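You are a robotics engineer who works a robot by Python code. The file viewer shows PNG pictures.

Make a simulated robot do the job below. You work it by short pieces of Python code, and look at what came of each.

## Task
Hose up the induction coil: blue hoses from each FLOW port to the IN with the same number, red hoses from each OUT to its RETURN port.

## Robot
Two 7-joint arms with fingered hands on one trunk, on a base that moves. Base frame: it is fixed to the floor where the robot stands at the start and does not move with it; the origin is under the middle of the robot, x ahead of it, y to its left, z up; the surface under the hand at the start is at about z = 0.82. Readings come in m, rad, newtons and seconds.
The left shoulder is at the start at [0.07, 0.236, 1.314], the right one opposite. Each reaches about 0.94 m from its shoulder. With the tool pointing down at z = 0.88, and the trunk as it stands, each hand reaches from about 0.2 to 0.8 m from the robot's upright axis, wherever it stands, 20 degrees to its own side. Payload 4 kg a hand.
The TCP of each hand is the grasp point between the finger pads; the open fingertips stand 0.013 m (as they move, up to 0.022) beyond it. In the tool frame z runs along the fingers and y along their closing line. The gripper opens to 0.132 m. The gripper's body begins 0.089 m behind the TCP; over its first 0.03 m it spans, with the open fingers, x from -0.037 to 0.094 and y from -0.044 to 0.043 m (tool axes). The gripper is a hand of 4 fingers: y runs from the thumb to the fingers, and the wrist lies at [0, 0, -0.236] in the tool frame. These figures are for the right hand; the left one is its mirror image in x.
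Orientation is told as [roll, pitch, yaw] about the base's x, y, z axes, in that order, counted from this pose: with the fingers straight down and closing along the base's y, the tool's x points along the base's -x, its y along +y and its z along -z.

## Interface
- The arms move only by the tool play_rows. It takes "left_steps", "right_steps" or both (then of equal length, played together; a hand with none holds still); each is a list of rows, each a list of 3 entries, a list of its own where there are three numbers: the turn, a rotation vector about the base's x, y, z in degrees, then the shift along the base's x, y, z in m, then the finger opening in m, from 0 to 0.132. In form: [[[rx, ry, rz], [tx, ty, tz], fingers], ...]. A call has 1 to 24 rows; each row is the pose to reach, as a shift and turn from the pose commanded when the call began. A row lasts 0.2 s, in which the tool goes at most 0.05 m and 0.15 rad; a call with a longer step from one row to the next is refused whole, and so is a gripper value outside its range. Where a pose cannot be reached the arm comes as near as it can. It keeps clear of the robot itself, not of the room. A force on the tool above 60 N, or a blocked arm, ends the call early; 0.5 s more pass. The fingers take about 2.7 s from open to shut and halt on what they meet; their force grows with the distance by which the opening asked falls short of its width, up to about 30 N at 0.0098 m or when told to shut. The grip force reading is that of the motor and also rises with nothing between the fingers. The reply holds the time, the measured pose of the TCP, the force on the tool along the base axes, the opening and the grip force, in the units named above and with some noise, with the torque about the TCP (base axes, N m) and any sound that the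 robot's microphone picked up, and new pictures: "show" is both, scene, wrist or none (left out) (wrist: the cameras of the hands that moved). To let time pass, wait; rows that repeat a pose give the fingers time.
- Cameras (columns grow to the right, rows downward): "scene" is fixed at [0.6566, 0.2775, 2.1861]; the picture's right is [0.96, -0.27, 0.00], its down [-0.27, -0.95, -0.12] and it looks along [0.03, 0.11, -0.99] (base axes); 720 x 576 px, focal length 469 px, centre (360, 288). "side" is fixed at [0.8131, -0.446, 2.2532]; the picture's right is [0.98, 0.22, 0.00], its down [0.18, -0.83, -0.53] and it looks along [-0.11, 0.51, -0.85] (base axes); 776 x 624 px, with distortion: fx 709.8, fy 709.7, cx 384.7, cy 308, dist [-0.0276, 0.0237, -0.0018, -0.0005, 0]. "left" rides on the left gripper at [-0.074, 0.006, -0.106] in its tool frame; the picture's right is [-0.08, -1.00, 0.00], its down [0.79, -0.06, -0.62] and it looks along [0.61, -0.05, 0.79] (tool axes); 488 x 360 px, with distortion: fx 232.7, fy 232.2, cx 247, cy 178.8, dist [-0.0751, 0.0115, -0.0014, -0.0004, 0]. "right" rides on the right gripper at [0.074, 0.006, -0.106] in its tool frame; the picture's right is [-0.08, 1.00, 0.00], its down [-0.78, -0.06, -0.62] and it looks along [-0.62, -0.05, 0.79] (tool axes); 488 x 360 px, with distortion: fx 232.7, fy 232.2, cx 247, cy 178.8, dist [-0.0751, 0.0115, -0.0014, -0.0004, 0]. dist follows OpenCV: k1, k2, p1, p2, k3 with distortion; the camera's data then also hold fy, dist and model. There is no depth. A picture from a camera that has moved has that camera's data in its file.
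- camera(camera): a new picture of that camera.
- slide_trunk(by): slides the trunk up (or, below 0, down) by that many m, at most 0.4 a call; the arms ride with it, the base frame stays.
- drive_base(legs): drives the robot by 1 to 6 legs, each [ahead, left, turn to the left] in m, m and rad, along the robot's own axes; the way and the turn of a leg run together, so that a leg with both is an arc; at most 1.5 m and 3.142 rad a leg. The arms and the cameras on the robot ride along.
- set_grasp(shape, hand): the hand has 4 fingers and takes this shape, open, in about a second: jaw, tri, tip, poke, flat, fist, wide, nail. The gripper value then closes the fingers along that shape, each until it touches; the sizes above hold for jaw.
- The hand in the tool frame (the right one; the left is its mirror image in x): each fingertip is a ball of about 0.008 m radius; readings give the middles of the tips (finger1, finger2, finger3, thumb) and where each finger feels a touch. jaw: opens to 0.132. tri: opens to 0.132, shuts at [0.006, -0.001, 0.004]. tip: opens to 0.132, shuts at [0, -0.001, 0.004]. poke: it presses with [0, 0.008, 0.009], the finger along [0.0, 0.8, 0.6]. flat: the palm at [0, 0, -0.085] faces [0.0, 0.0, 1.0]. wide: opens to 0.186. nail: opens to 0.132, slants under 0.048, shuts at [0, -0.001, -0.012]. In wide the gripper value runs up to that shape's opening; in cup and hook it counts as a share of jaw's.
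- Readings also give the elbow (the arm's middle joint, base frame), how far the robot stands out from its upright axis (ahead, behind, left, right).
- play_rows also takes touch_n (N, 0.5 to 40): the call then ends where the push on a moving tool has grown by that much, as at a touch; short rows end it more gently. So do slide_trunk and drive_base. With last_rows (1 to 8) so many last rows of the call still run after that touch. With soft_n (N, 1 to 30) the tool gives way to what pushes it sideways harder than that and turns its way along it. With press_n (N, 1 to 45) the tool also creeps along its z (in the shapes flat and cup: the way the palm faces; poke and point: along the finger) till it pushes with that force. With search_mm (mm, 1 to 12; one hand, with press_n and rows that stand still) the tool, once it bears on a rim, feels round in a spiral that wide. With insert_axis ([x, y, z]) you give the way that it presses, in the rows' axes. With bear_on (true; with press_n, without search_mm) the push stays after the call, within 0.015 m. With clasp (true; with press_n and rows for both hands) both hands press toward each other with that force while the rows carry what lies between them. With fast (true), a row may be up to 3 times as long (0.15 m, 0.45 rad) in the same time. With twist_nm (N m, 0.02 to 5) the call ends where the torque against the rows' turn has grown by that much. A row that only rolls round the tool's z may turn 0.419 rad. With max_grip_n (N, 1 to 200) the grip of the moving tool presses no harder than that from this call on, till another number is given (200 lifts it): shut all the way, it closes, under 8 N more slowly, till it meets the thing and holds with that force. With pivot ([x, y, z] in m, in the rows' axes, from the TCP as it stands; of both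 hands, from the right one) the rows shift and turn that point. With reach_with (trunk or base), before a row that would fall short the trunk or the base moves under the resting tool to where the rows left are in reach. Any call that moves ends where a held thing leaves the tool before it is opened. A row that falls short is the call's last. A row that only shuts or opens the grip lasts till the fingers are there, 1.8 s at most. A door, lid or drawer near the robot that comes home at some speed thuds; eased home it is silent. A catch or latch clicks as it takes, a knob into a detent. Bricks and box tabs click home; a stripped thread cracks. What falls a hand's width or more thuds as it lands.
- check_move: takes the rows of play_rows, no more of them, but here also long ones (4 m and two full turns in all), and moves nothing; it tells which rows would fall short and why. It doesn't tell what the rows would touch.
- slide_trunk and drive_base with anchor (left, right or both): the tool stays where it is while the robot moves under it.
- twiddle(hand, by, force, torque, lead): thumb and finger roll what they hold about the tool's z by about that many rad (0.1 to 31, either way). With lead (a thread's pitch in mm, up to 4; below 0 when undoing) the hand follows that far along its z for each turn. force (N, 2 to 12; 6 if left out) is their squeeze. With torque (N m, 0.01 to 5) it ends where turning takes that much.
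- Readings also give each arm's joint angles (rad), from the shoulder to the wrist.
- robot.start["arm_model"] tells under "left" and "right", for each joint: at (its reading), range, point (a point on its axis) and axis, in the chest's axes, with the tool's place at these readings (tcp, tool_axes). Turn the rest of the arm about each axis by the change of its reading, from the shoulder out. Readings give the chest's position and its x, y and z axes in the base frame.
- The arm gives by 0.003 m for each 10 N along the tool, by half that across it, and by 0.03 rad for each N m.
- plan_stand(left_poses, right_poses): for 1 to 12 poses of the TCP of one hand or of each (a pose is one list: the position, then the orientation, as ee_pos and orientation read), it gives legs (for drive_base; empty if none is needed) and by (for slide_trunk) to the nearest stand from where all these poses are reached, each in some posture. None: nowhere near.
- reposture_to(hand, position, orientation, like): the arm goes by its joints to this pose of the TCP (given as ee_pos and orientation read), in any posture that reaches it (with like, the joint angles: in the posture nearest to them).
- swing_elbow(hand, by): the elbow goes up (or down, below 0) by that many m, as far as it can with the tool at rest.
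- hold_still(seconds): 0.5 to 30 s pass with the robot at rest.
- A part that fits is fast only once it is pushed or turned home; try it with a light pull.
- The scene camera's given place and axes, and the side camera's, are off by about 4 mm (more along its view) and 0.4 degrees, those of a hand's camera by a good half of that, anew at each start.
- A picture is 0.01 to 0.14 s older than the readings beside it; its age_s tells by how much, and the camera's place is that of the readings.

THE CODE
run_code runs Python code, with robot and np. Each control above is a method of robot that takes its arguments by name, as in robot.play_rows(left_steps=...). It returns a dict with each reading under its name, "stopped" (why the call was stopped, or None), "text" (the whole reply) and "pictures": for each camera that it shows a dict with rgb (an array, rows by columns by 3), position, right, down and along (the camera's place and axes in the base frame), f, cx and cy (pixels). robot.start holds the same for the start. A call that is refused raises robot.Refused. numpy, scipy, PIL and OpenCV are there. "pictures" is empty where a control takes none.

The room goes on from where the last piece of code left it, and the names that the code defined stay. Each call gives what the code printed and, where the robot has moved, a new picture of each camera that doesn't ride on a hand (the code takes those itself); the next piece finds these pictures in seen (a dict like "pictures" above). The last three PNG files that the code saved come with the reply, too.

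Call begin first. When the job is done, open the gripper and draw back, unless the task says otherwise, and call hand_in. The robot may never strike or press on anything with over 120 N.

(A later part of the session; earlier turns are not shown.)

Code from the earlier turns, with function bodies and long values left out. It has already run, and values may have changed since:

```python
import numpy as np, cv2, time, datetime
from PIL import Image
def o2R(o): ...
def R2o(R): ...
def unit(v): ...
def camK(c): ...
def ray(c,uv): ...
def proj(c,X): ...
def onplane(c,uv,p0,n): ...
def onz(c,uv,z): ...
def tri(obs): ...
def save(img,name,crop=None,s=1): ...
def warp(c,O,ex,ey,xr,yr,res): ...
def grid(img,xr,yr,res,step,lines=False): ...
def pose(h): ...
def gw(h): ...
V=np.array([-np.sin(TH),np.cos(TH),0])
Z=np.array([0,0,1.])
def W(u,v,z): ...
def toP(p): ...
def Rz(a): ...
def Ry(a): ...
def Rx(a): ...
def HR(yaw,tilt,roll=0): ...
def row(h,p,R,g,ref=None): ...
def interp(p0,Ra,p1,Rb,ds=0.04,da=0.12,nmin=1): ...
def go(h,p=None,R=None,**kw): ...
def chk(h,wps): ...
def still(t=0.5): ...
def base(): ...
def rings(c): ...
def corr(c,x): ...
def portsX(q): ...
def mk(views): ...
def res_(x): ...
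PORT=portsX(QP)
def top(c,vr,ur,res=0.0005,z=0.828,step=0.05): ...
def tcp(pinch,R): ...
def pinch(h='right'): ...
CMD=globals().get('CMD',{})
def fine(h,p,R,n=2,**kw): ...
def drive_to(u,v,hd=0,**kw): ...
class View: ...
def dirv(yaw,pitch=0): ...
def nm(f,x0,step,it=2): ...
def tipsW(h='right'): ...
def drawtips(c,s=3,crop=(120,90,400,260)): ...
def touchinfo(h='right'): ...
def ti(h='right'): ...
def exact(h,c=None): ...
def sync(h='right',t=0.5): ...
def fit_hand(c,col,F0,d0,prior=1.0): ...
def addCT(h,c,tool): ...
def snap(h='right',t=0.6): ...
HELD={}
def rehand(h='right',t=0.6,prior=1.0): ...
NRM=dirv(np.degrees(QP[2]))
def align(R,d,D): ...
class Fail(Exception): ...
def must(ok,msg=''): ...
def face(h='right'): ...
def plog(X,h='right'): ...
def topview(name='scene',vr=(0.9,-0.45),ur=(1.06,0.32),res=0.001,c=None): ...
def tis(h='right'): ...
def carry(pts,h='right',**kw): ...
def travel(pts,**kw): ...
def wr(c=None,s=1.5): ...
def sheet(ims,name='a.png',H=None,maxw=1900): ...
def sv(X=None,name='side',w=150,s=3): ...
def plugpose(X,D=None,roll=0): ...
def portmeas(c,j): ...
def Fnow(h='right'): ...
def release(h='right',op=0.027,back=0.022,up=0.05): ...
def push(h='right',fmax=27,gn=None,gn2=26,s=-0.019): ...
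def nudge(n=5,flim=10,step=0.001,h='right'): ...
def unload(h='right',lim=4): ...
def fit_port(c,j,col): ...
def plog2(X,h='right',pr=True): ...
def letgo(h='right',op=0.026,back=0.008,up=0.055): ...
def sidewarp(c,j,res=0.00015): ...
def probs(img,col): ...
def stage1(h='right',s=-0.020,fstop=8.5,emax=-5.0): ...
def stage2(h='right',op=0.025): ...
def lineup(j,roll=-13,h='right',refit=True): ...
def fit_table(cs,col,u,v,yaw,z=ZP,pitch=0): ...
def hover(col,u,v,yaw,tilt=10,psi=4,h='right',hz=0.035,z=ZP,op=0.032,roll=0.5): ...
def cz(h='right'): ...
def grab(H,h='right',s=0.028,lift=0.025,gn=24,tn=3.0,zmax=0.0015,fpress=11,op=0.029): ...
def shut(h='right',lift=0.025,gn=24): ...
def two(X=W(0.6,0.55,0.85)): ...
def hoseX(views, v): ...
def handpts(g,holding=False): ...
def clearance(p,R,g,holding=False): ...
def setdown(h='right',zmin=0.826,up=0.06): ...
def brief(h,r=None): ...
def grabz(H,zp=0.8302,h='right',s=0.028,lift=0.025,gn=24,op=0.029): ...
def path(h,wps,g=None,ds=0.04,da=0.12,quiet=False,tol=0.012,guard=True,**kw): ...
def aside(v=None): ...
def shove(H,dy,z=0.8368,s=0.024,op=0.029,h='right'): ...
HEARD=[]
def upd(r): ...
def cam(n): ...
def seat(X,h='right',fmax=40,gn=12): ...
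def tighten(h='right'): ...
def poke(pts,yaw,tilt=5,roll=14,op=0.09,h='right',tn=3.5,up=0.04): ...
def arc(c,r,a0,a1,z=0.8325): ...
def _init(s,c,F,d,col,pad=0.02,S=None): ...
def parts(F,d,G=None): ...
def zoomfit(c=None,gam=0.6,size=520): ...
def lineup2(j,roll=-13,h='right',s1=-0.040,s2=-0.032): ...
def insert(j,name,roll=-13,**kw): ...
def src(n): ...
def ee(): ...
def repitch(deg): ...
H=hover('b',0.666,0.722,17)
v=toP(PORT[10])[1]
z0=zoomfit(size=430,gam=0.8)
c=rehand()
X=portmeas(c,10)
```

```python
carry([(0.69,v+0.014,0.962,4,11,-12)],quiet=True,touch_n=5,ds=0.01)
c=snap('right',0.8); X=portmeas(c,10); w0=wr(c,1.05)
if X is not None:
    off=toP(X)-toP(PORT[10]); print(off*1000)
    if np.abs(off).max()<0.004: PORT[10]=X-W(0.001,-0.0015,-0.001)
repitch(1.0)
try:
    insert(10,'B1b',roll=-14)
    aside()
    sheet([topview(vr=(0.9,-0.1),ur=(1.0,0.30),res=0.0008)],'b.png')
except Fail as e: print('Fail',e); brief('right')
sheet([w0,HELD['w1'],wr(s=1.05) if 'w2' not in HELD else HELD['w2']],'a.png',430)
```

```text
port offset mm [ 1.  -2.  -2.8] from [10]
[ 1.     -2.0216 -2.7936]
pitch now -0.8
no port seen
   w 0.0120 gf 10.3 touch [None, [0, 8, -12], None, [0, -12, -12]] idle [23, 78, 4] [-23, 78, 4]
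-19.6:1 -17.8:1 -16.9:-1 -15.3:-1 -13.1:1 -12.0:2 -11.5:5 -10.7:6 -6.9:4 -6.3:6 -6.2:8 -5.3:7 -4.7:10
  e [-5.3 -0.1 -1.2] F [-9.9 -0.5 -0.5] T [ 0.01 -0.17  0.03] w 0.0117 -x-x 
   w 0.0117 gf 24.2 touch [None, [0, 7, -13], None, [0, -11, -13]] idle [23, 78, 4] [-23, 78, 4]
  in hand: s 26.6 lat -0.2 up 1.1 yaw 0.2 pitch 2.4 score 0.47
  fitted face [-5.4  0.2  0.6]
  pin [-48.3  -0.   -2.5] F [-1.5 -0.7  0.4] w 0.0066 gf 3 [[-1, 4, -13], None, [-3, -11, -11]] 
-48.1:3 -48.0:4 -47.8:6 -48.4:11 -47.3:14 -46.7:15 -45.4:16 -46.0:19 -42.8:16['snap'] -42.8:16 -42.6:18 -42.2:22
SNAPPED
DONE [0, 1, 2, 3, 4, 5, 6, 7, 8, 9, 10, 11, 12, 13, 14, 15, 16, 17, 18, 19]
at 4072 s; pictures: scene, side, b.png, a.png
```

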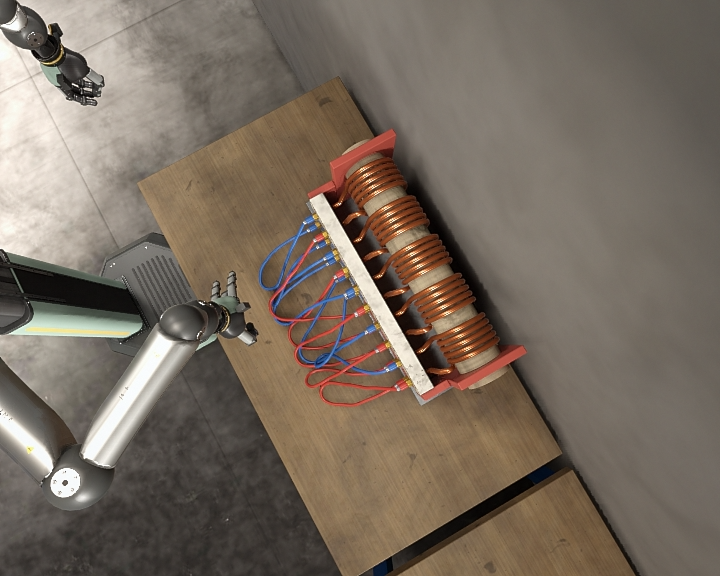

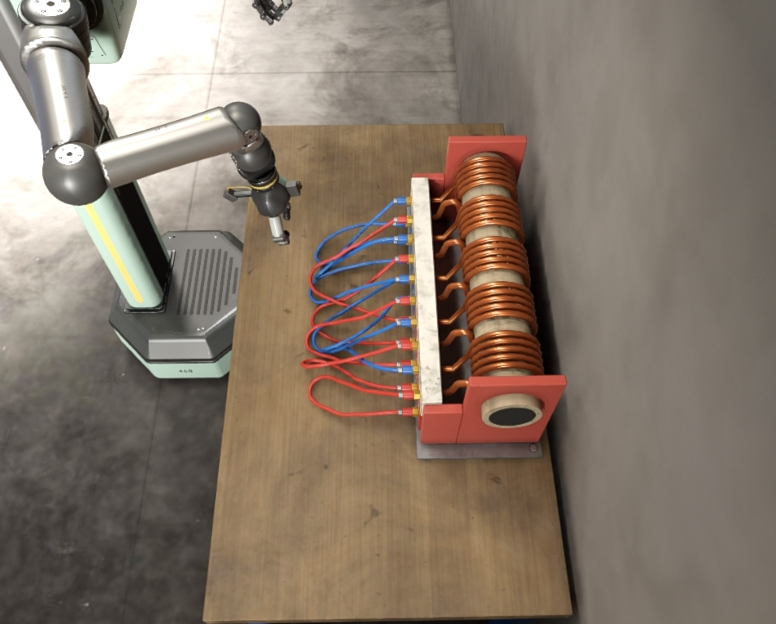

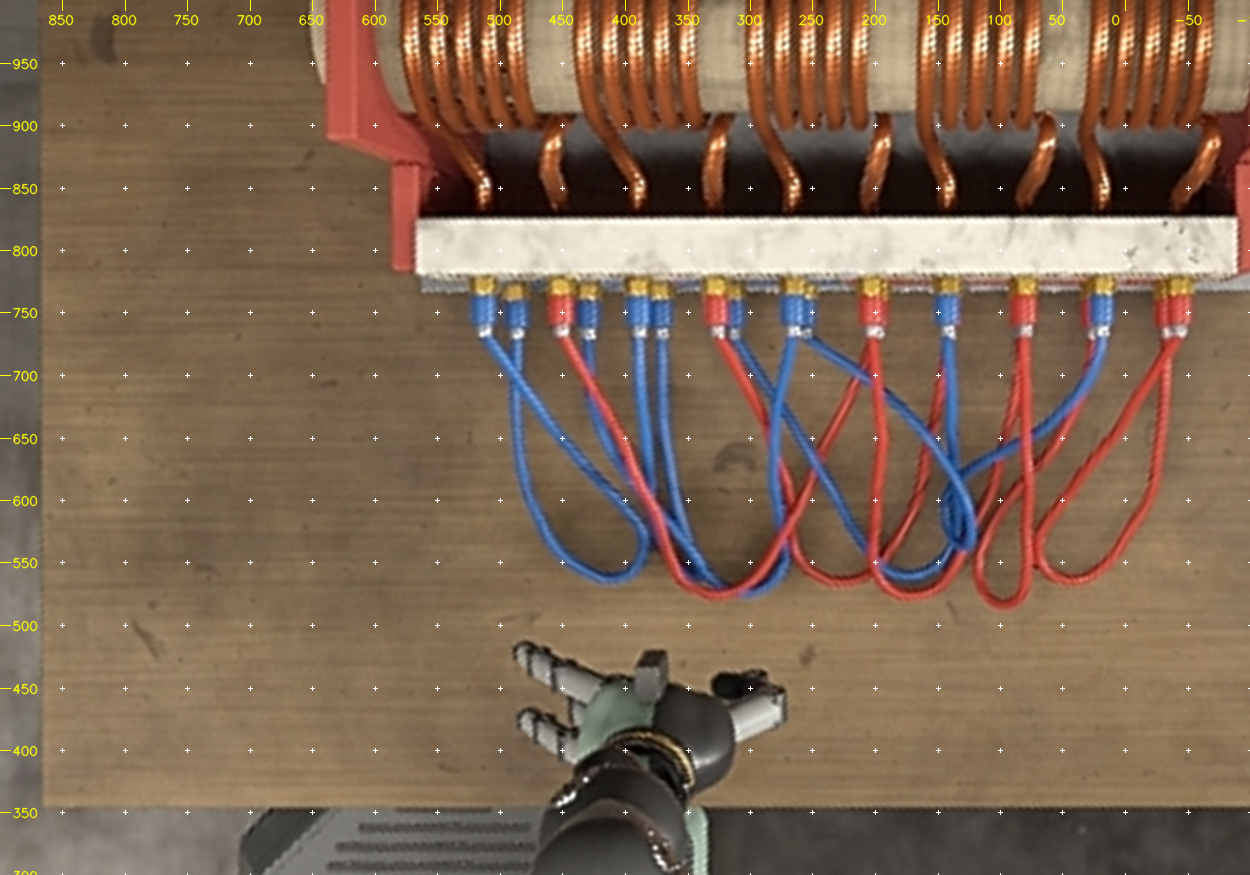

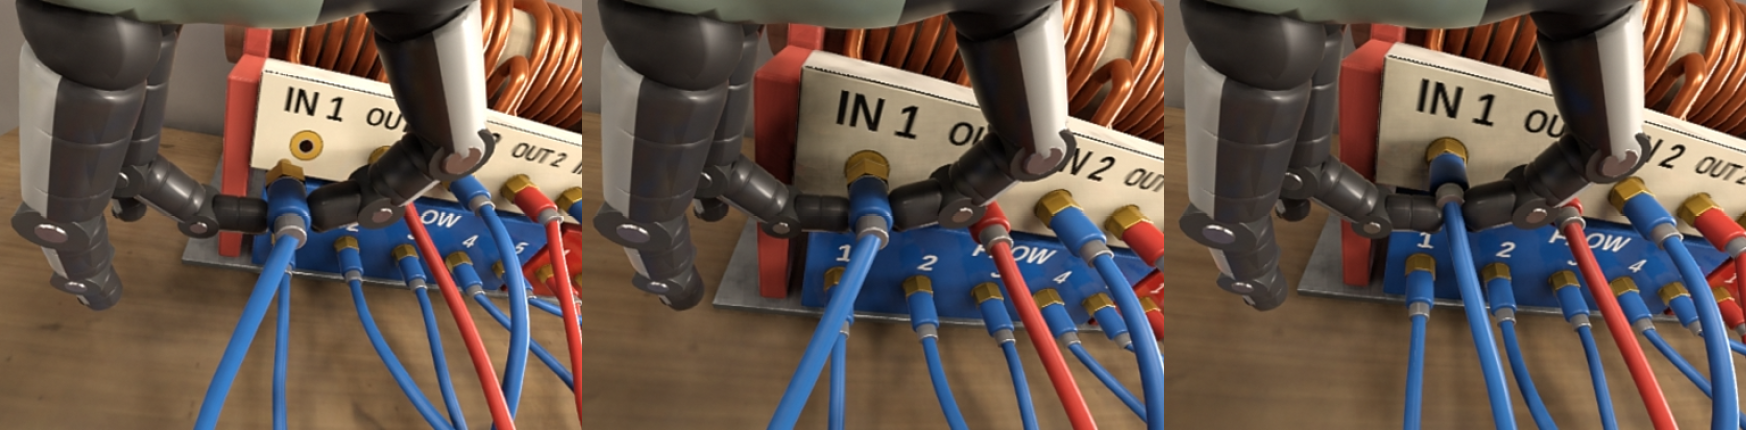

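```python
cs=[]
travel([(0.60,0.40,1.06,0,10),(0.62,0.38,1.02,0,12)],g=0.13); cs.append(snap('right',1.0))
travel([(0.56,0.36,1.05,0,10)],g=0.13)
drive_to(0.04,0.46); sync()
travel([(0.62,0.23,1.02,0,12)],g=0.13); cs.append(snap('right',0.8))
travel([(0.62,0.07,1.02,0,12)],g=0.13); cs.append(snap('right',0.8))
for i,c in enumerate(cs):
    im=cv2.resize(c['rgb'][::-1,::-1][60:330,90:420],None,fx=3.2,fy=3.2,interpolation=cv2.INTER_CUBIC); Image.fromarray(im).save('abc'[i]+'.png')
print([(round(t),s) for t,s in [x[:2] for x in HEARD]][-30:])
```

```text
base [0.0307 0.4694] -0.7 None
[(1816, 'heard: snap'), (1982, 'heard: snap'), (2135, 'heard: snap'), (2358, 'heard: snap'), (2503, 'heard: snap'), (2626, 'heard: snap'), (2789, 'heard: snap'), (2942, 'heard: snap'), (3090, 'heard: snap'), (3470, 'heard: snap'), (3605, 'heard: snap'), (3774, 'heard: snap'), (3934, 'heard: snap'), (4054, 'heard: snap')]
at 4089 s; pictures: scene, side, a.png, b.png, c.png
```

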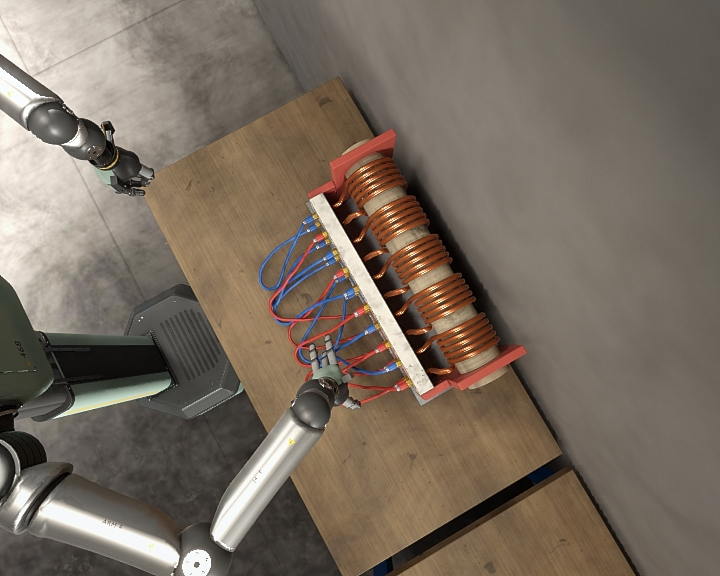

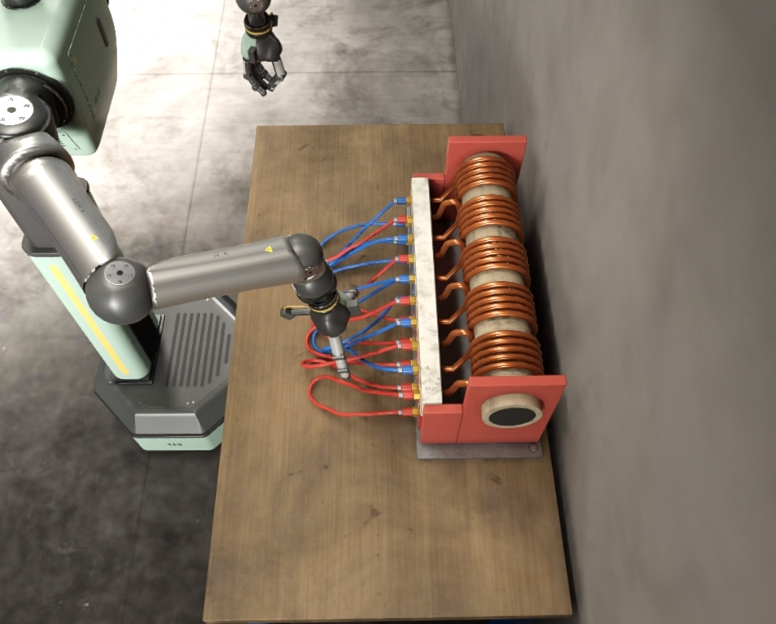

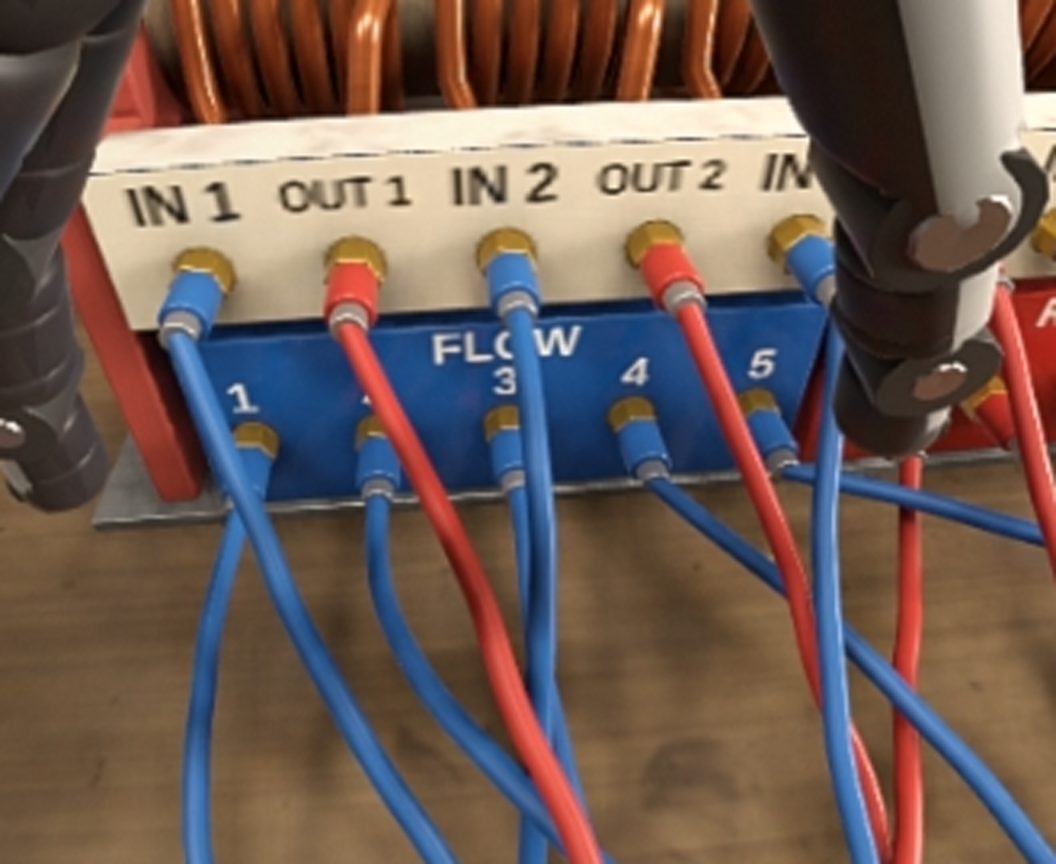

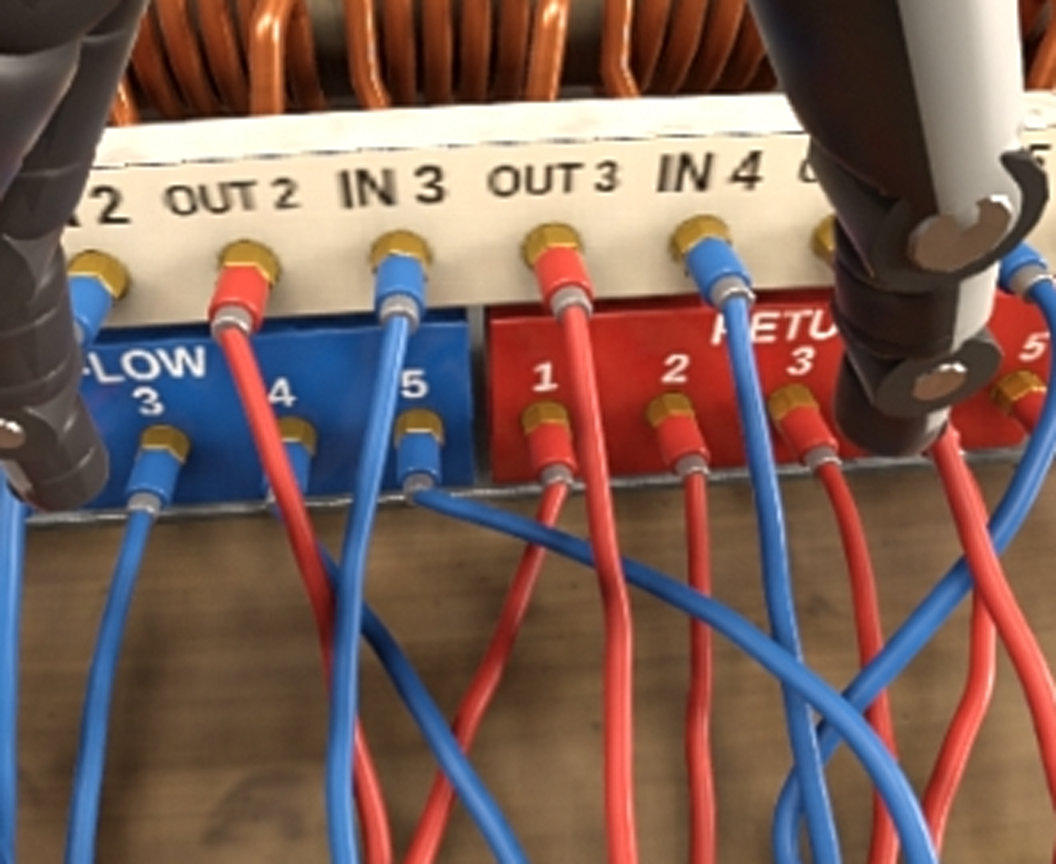

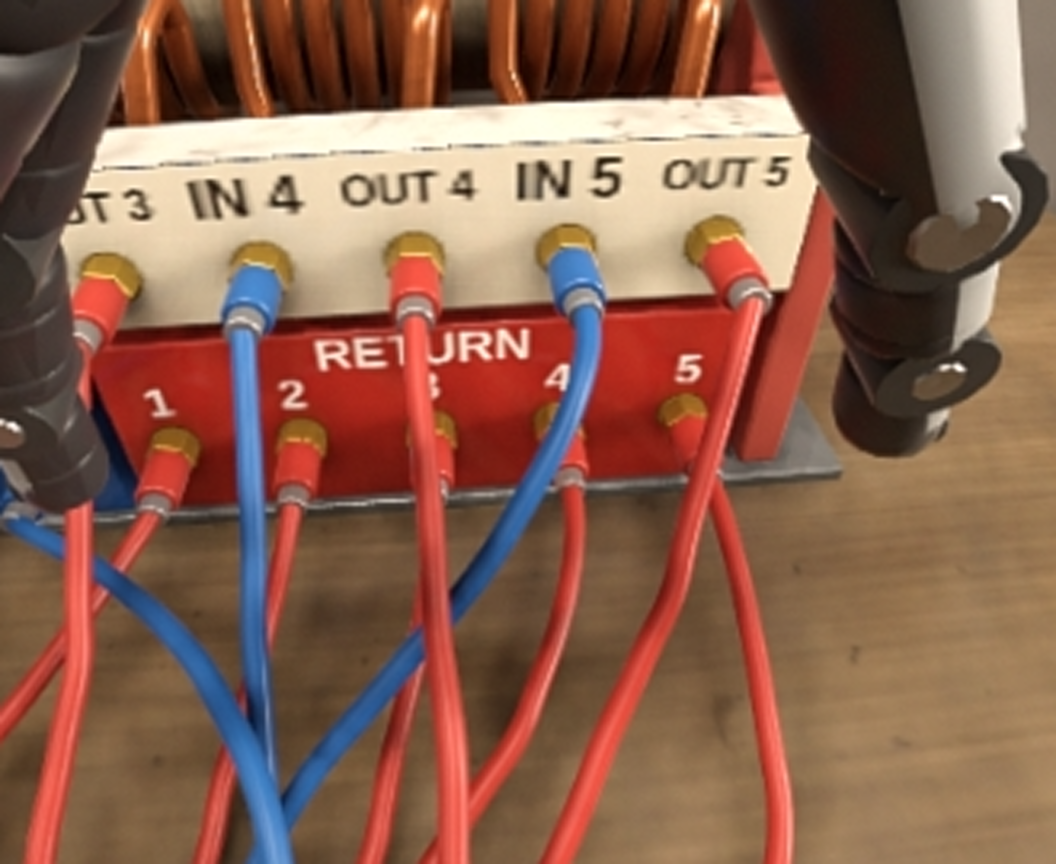

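```python
t=np.linspace(0,2*np.pi,40)
def tile(c,j,S=9,w=22):
    X=PORT[j]+W(0.001,-0.0015,-0.001); m=proj(c,X-NRM*0.02); x0,y0=int(m[0]-w),int(m[1]-w)
    im=cv2.resize(c['rgb'][y0:y0+2*w,x0:x0+2*w],None,fx=S,fy=S,interpolation=cv2.INTER_CUBIC); im=np.ascontiguousarray((255*(im/255.)**0.8).astype(np.uint8))
    for e,col in [(0.0,(0,255,0)),(0.004,(255,255,0))]:
        uv=proj(c,X-NRM*(0.042+e)+0.0053*(np.cos(t)[:,None]*V+np.sin(t)[:,None]*Z))
        cv2.polylines(im,[(((uv-[x0,y0]+.5)*S-.5)*16).astype(np.int32)],True,col,1,cv2.LINE_AA,4)
    im=np.ascontiguousarray(im[::-1,::-1]); cv2.putText(im,str(j),(5,28),0,1,(255,255,255),2); return im
rows=[np.hstack([tile(cs[1],j) for j in [2,4,5,6,7]]),np.hstack([tile(cs[2],j) for j in [5,6,7,8,9]])]
Image.fromarray(np.vstack(rows)).save('a.png')
rows=[np.hstack([tile(cs[0],j) for j in [0,1,2,3,4]]),np.hstack([tile(cs[0],j) for j in [10,11,12,13]]+[tile(cs[1],14)]),np.hstack([tile(cs[1],15)]+[tile(cs[2],j) for j in [16,17,18,19]])]
Image.fromarray(np.vstack(rows)).save('b.png')
```

```text
at 4089 s; pictures: a.png, b.png
```

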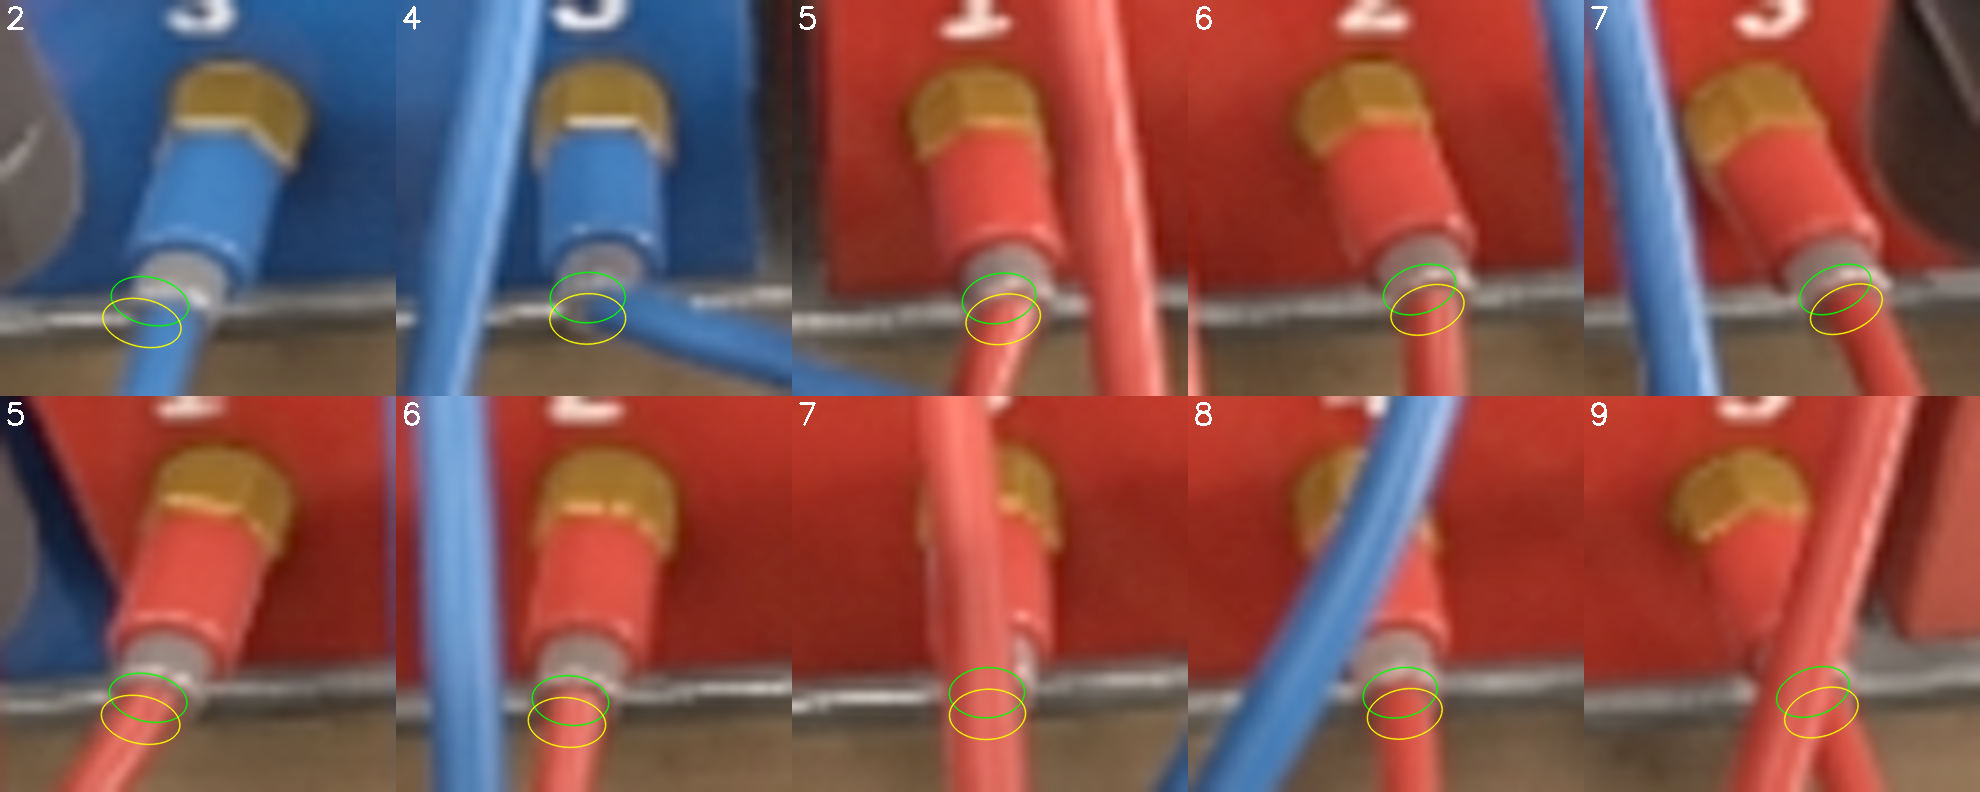

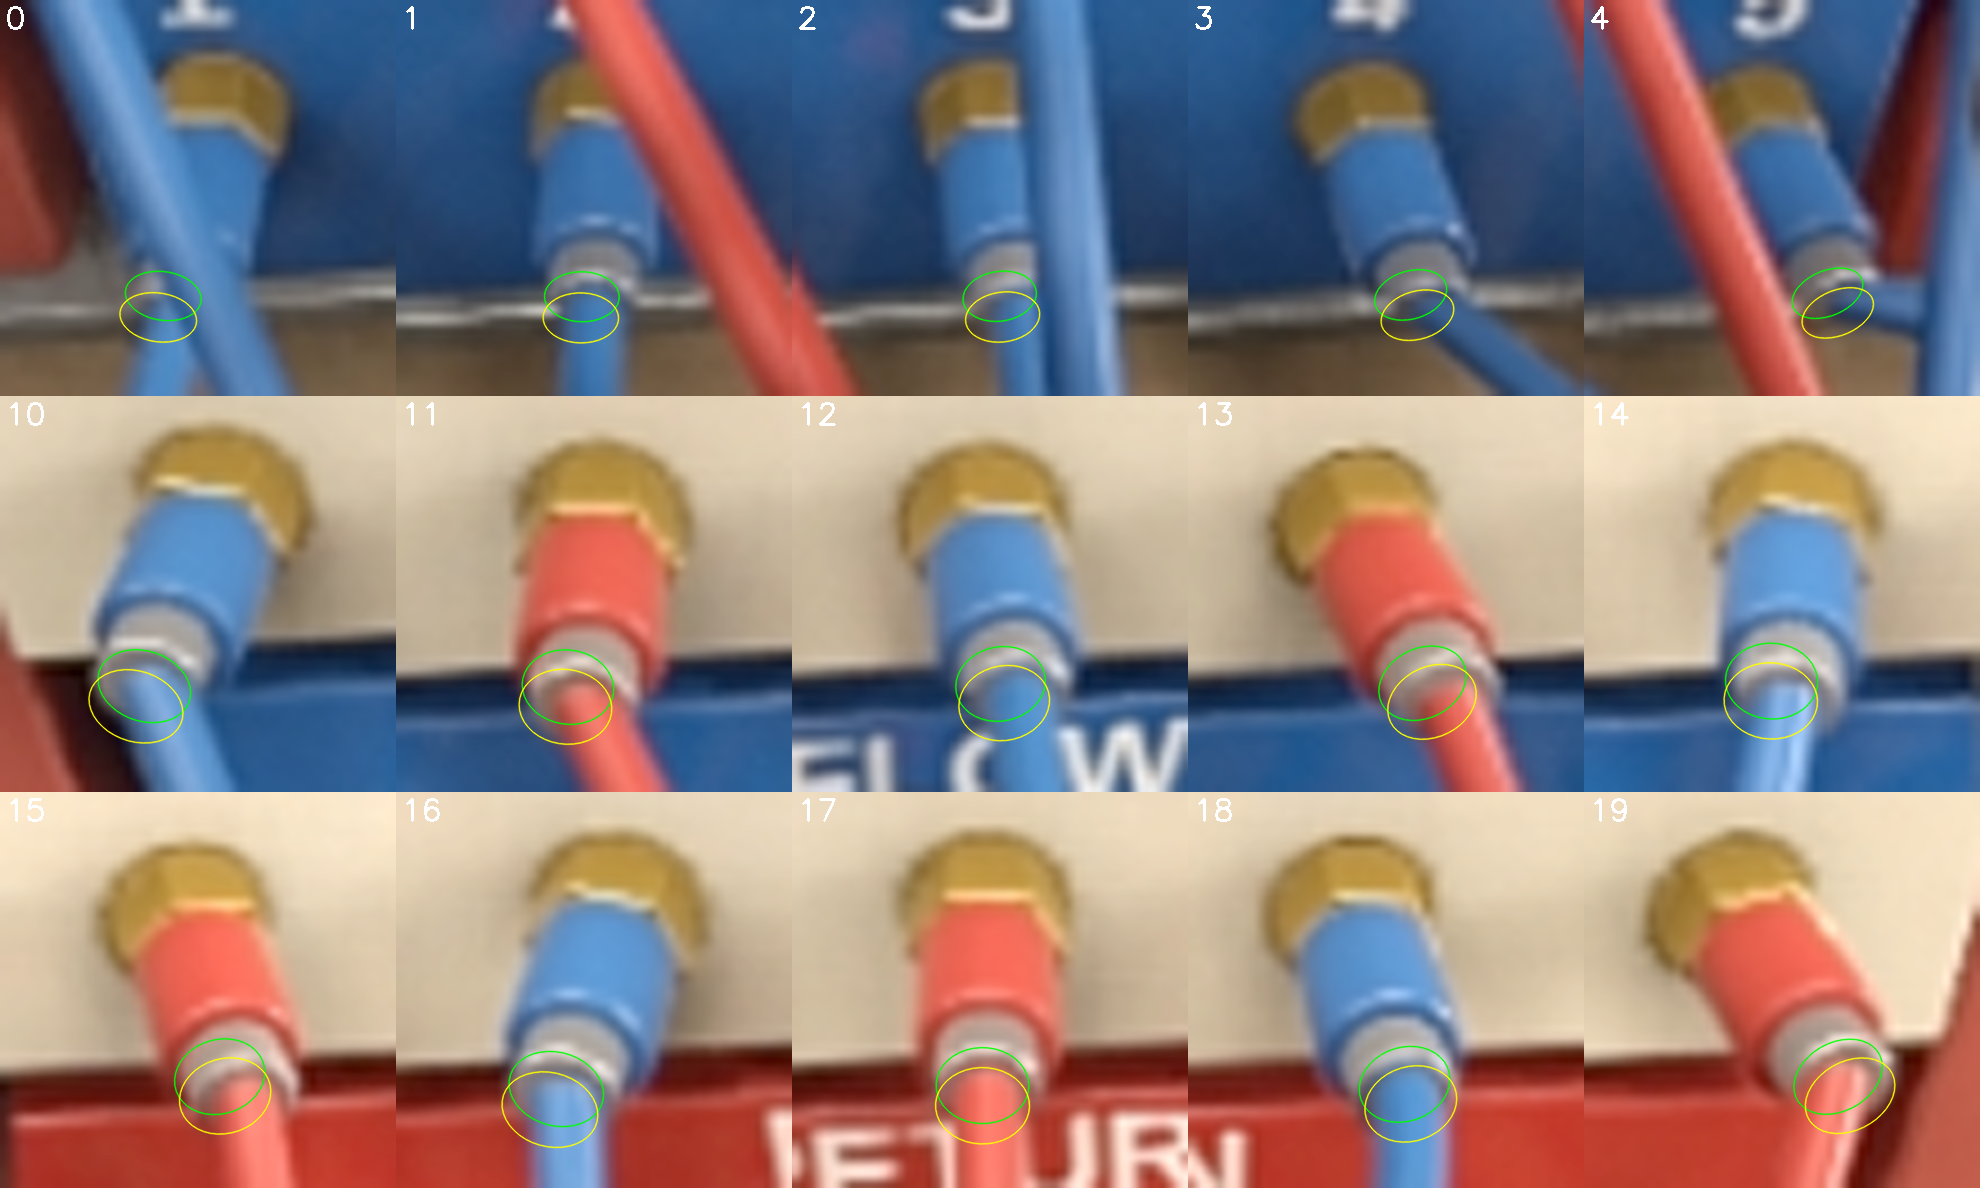

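```python
travel([(0.52,0.16,1.03,0,10)],g=0.13); c1=snap('right',0.8)
travel([(0.52,0.36,1.03,0,10)],g=0.13); c2=snap('right',0.8)
travel([(0.40,0.20,1.10,0,5)],g=0.13)
r=upd(robot.play_rows(left_steps=[[[0,0,0],[0,0,0],0.13]]*3)); print(r['stopped'], r['left_grip_width'], r['right_grip_width'])
r=upd(robot.drive_base(legs=[[-0.12,0,0]])); print(r['stopped']); CMD.clear()
still(3.0)
print(toP(pose('left')[0]),toP(pose('right')[0]), HEARD[-1])
sheet([wr(c1,2),wr(c2,2)],'a.png',720)
sheet([topview(vr=(0.6,-0.12),ur=(0.86,0.46),res=0.0005)],'b.png')
```

```text
None 0.1308 0.1312
None
[0.3179 0.7134 1.1023] [0.286  0.2012 1.0911] (4053.9, 'heard: snap')
at 4108 s; pictures: scene, side, a.png, b.png
```

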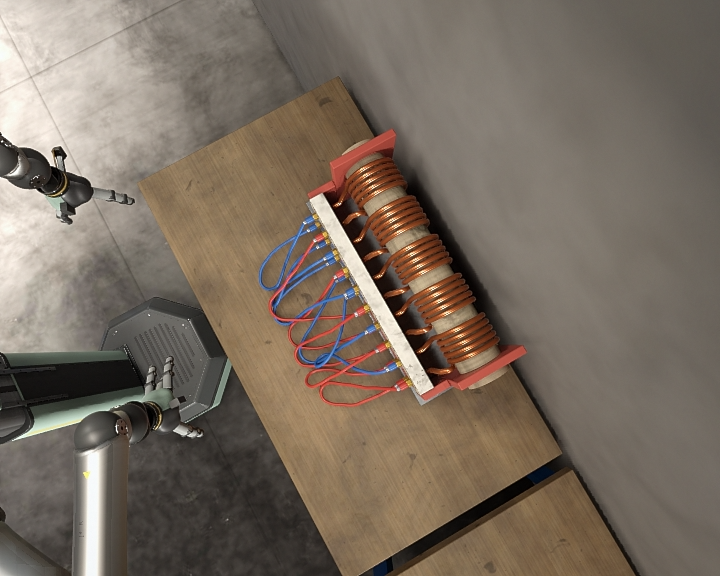

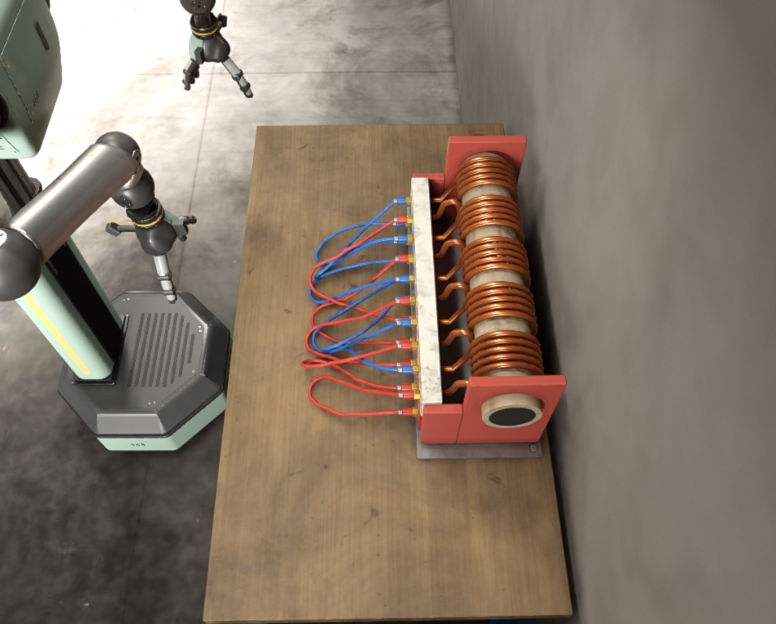

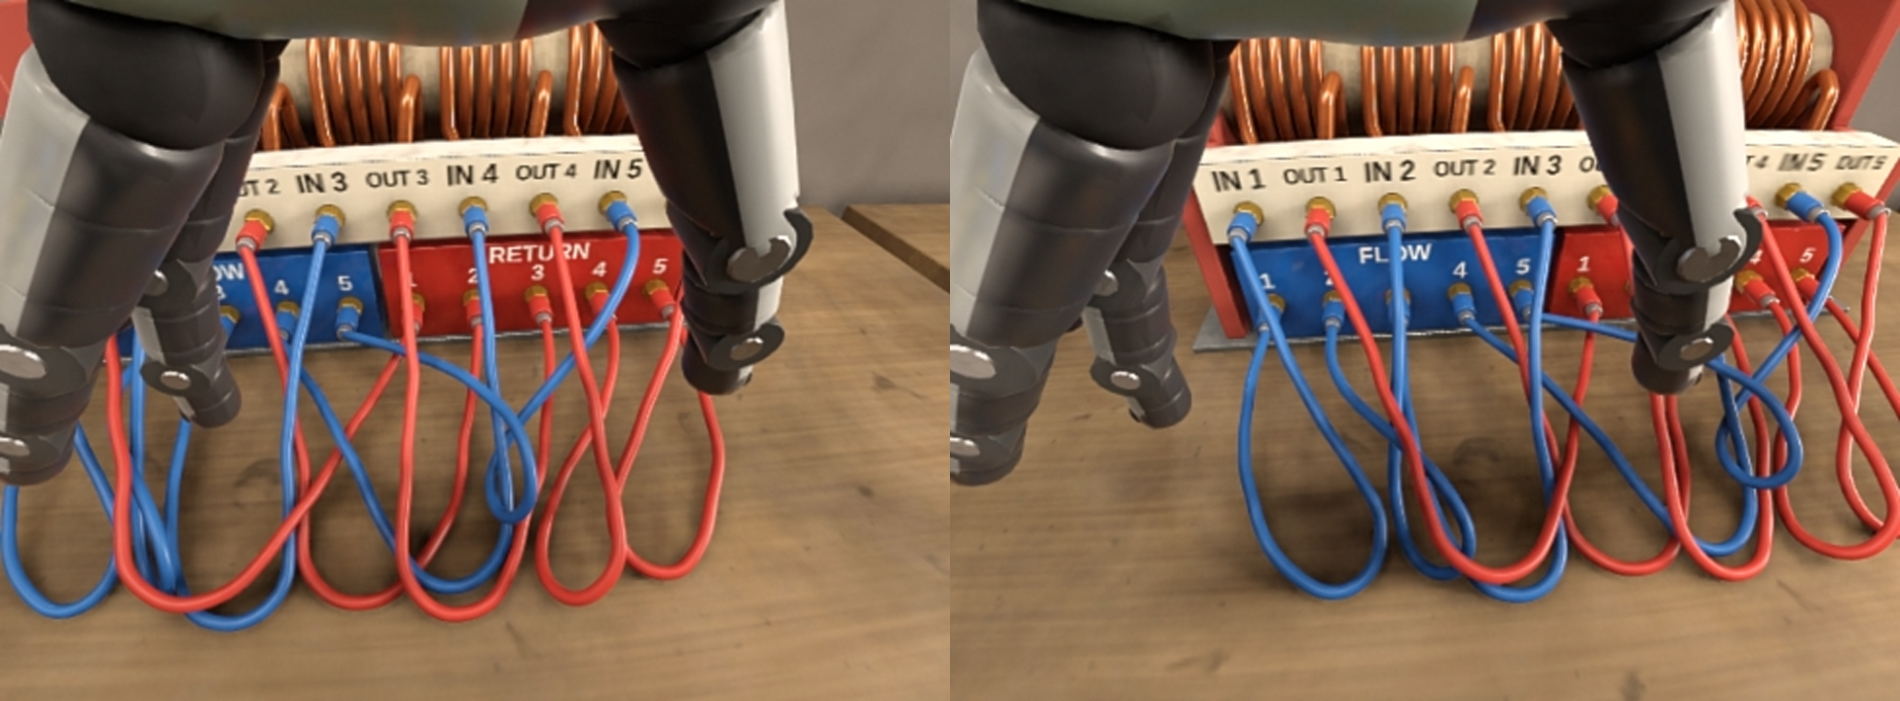

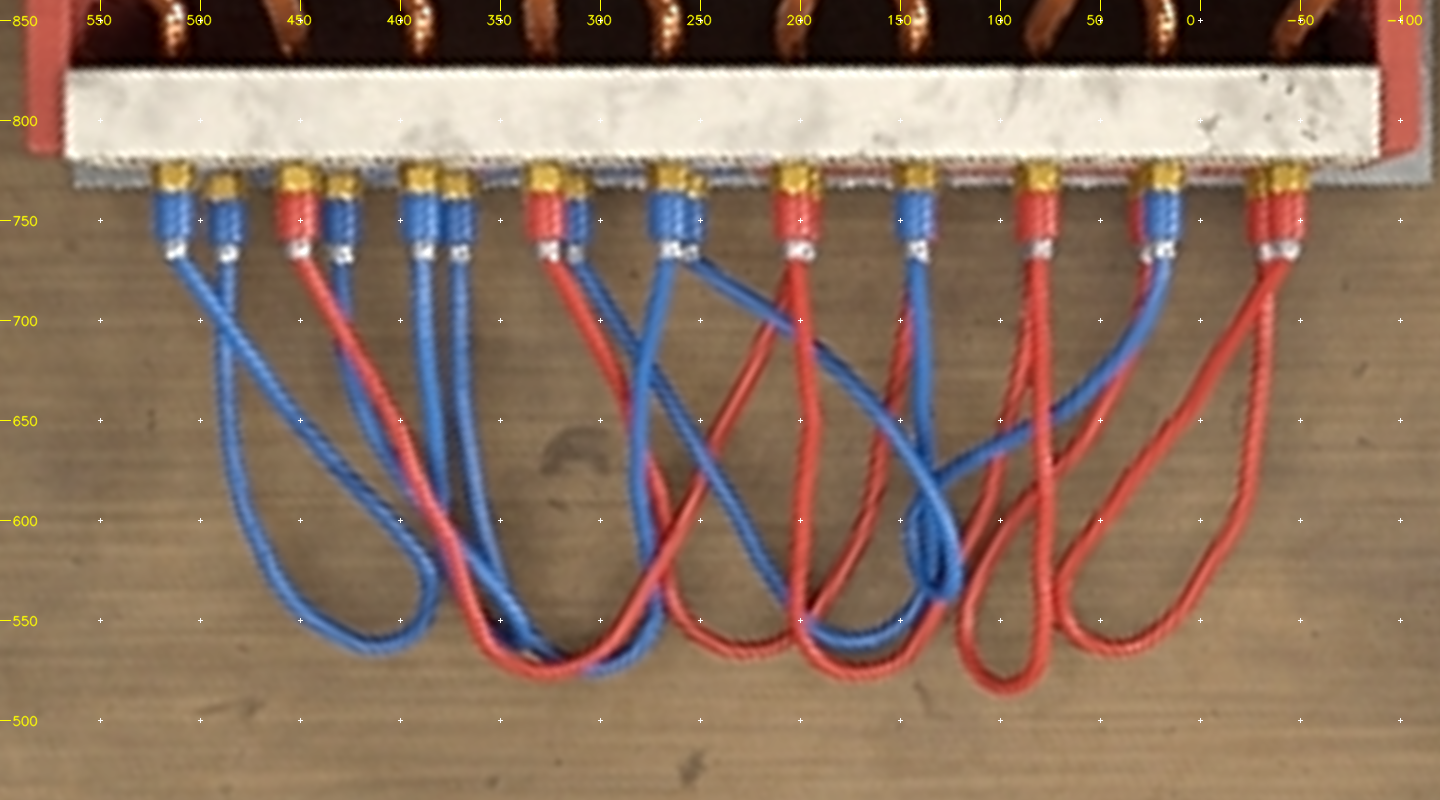

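Request:
hand_in()

```text
Handed in.
```

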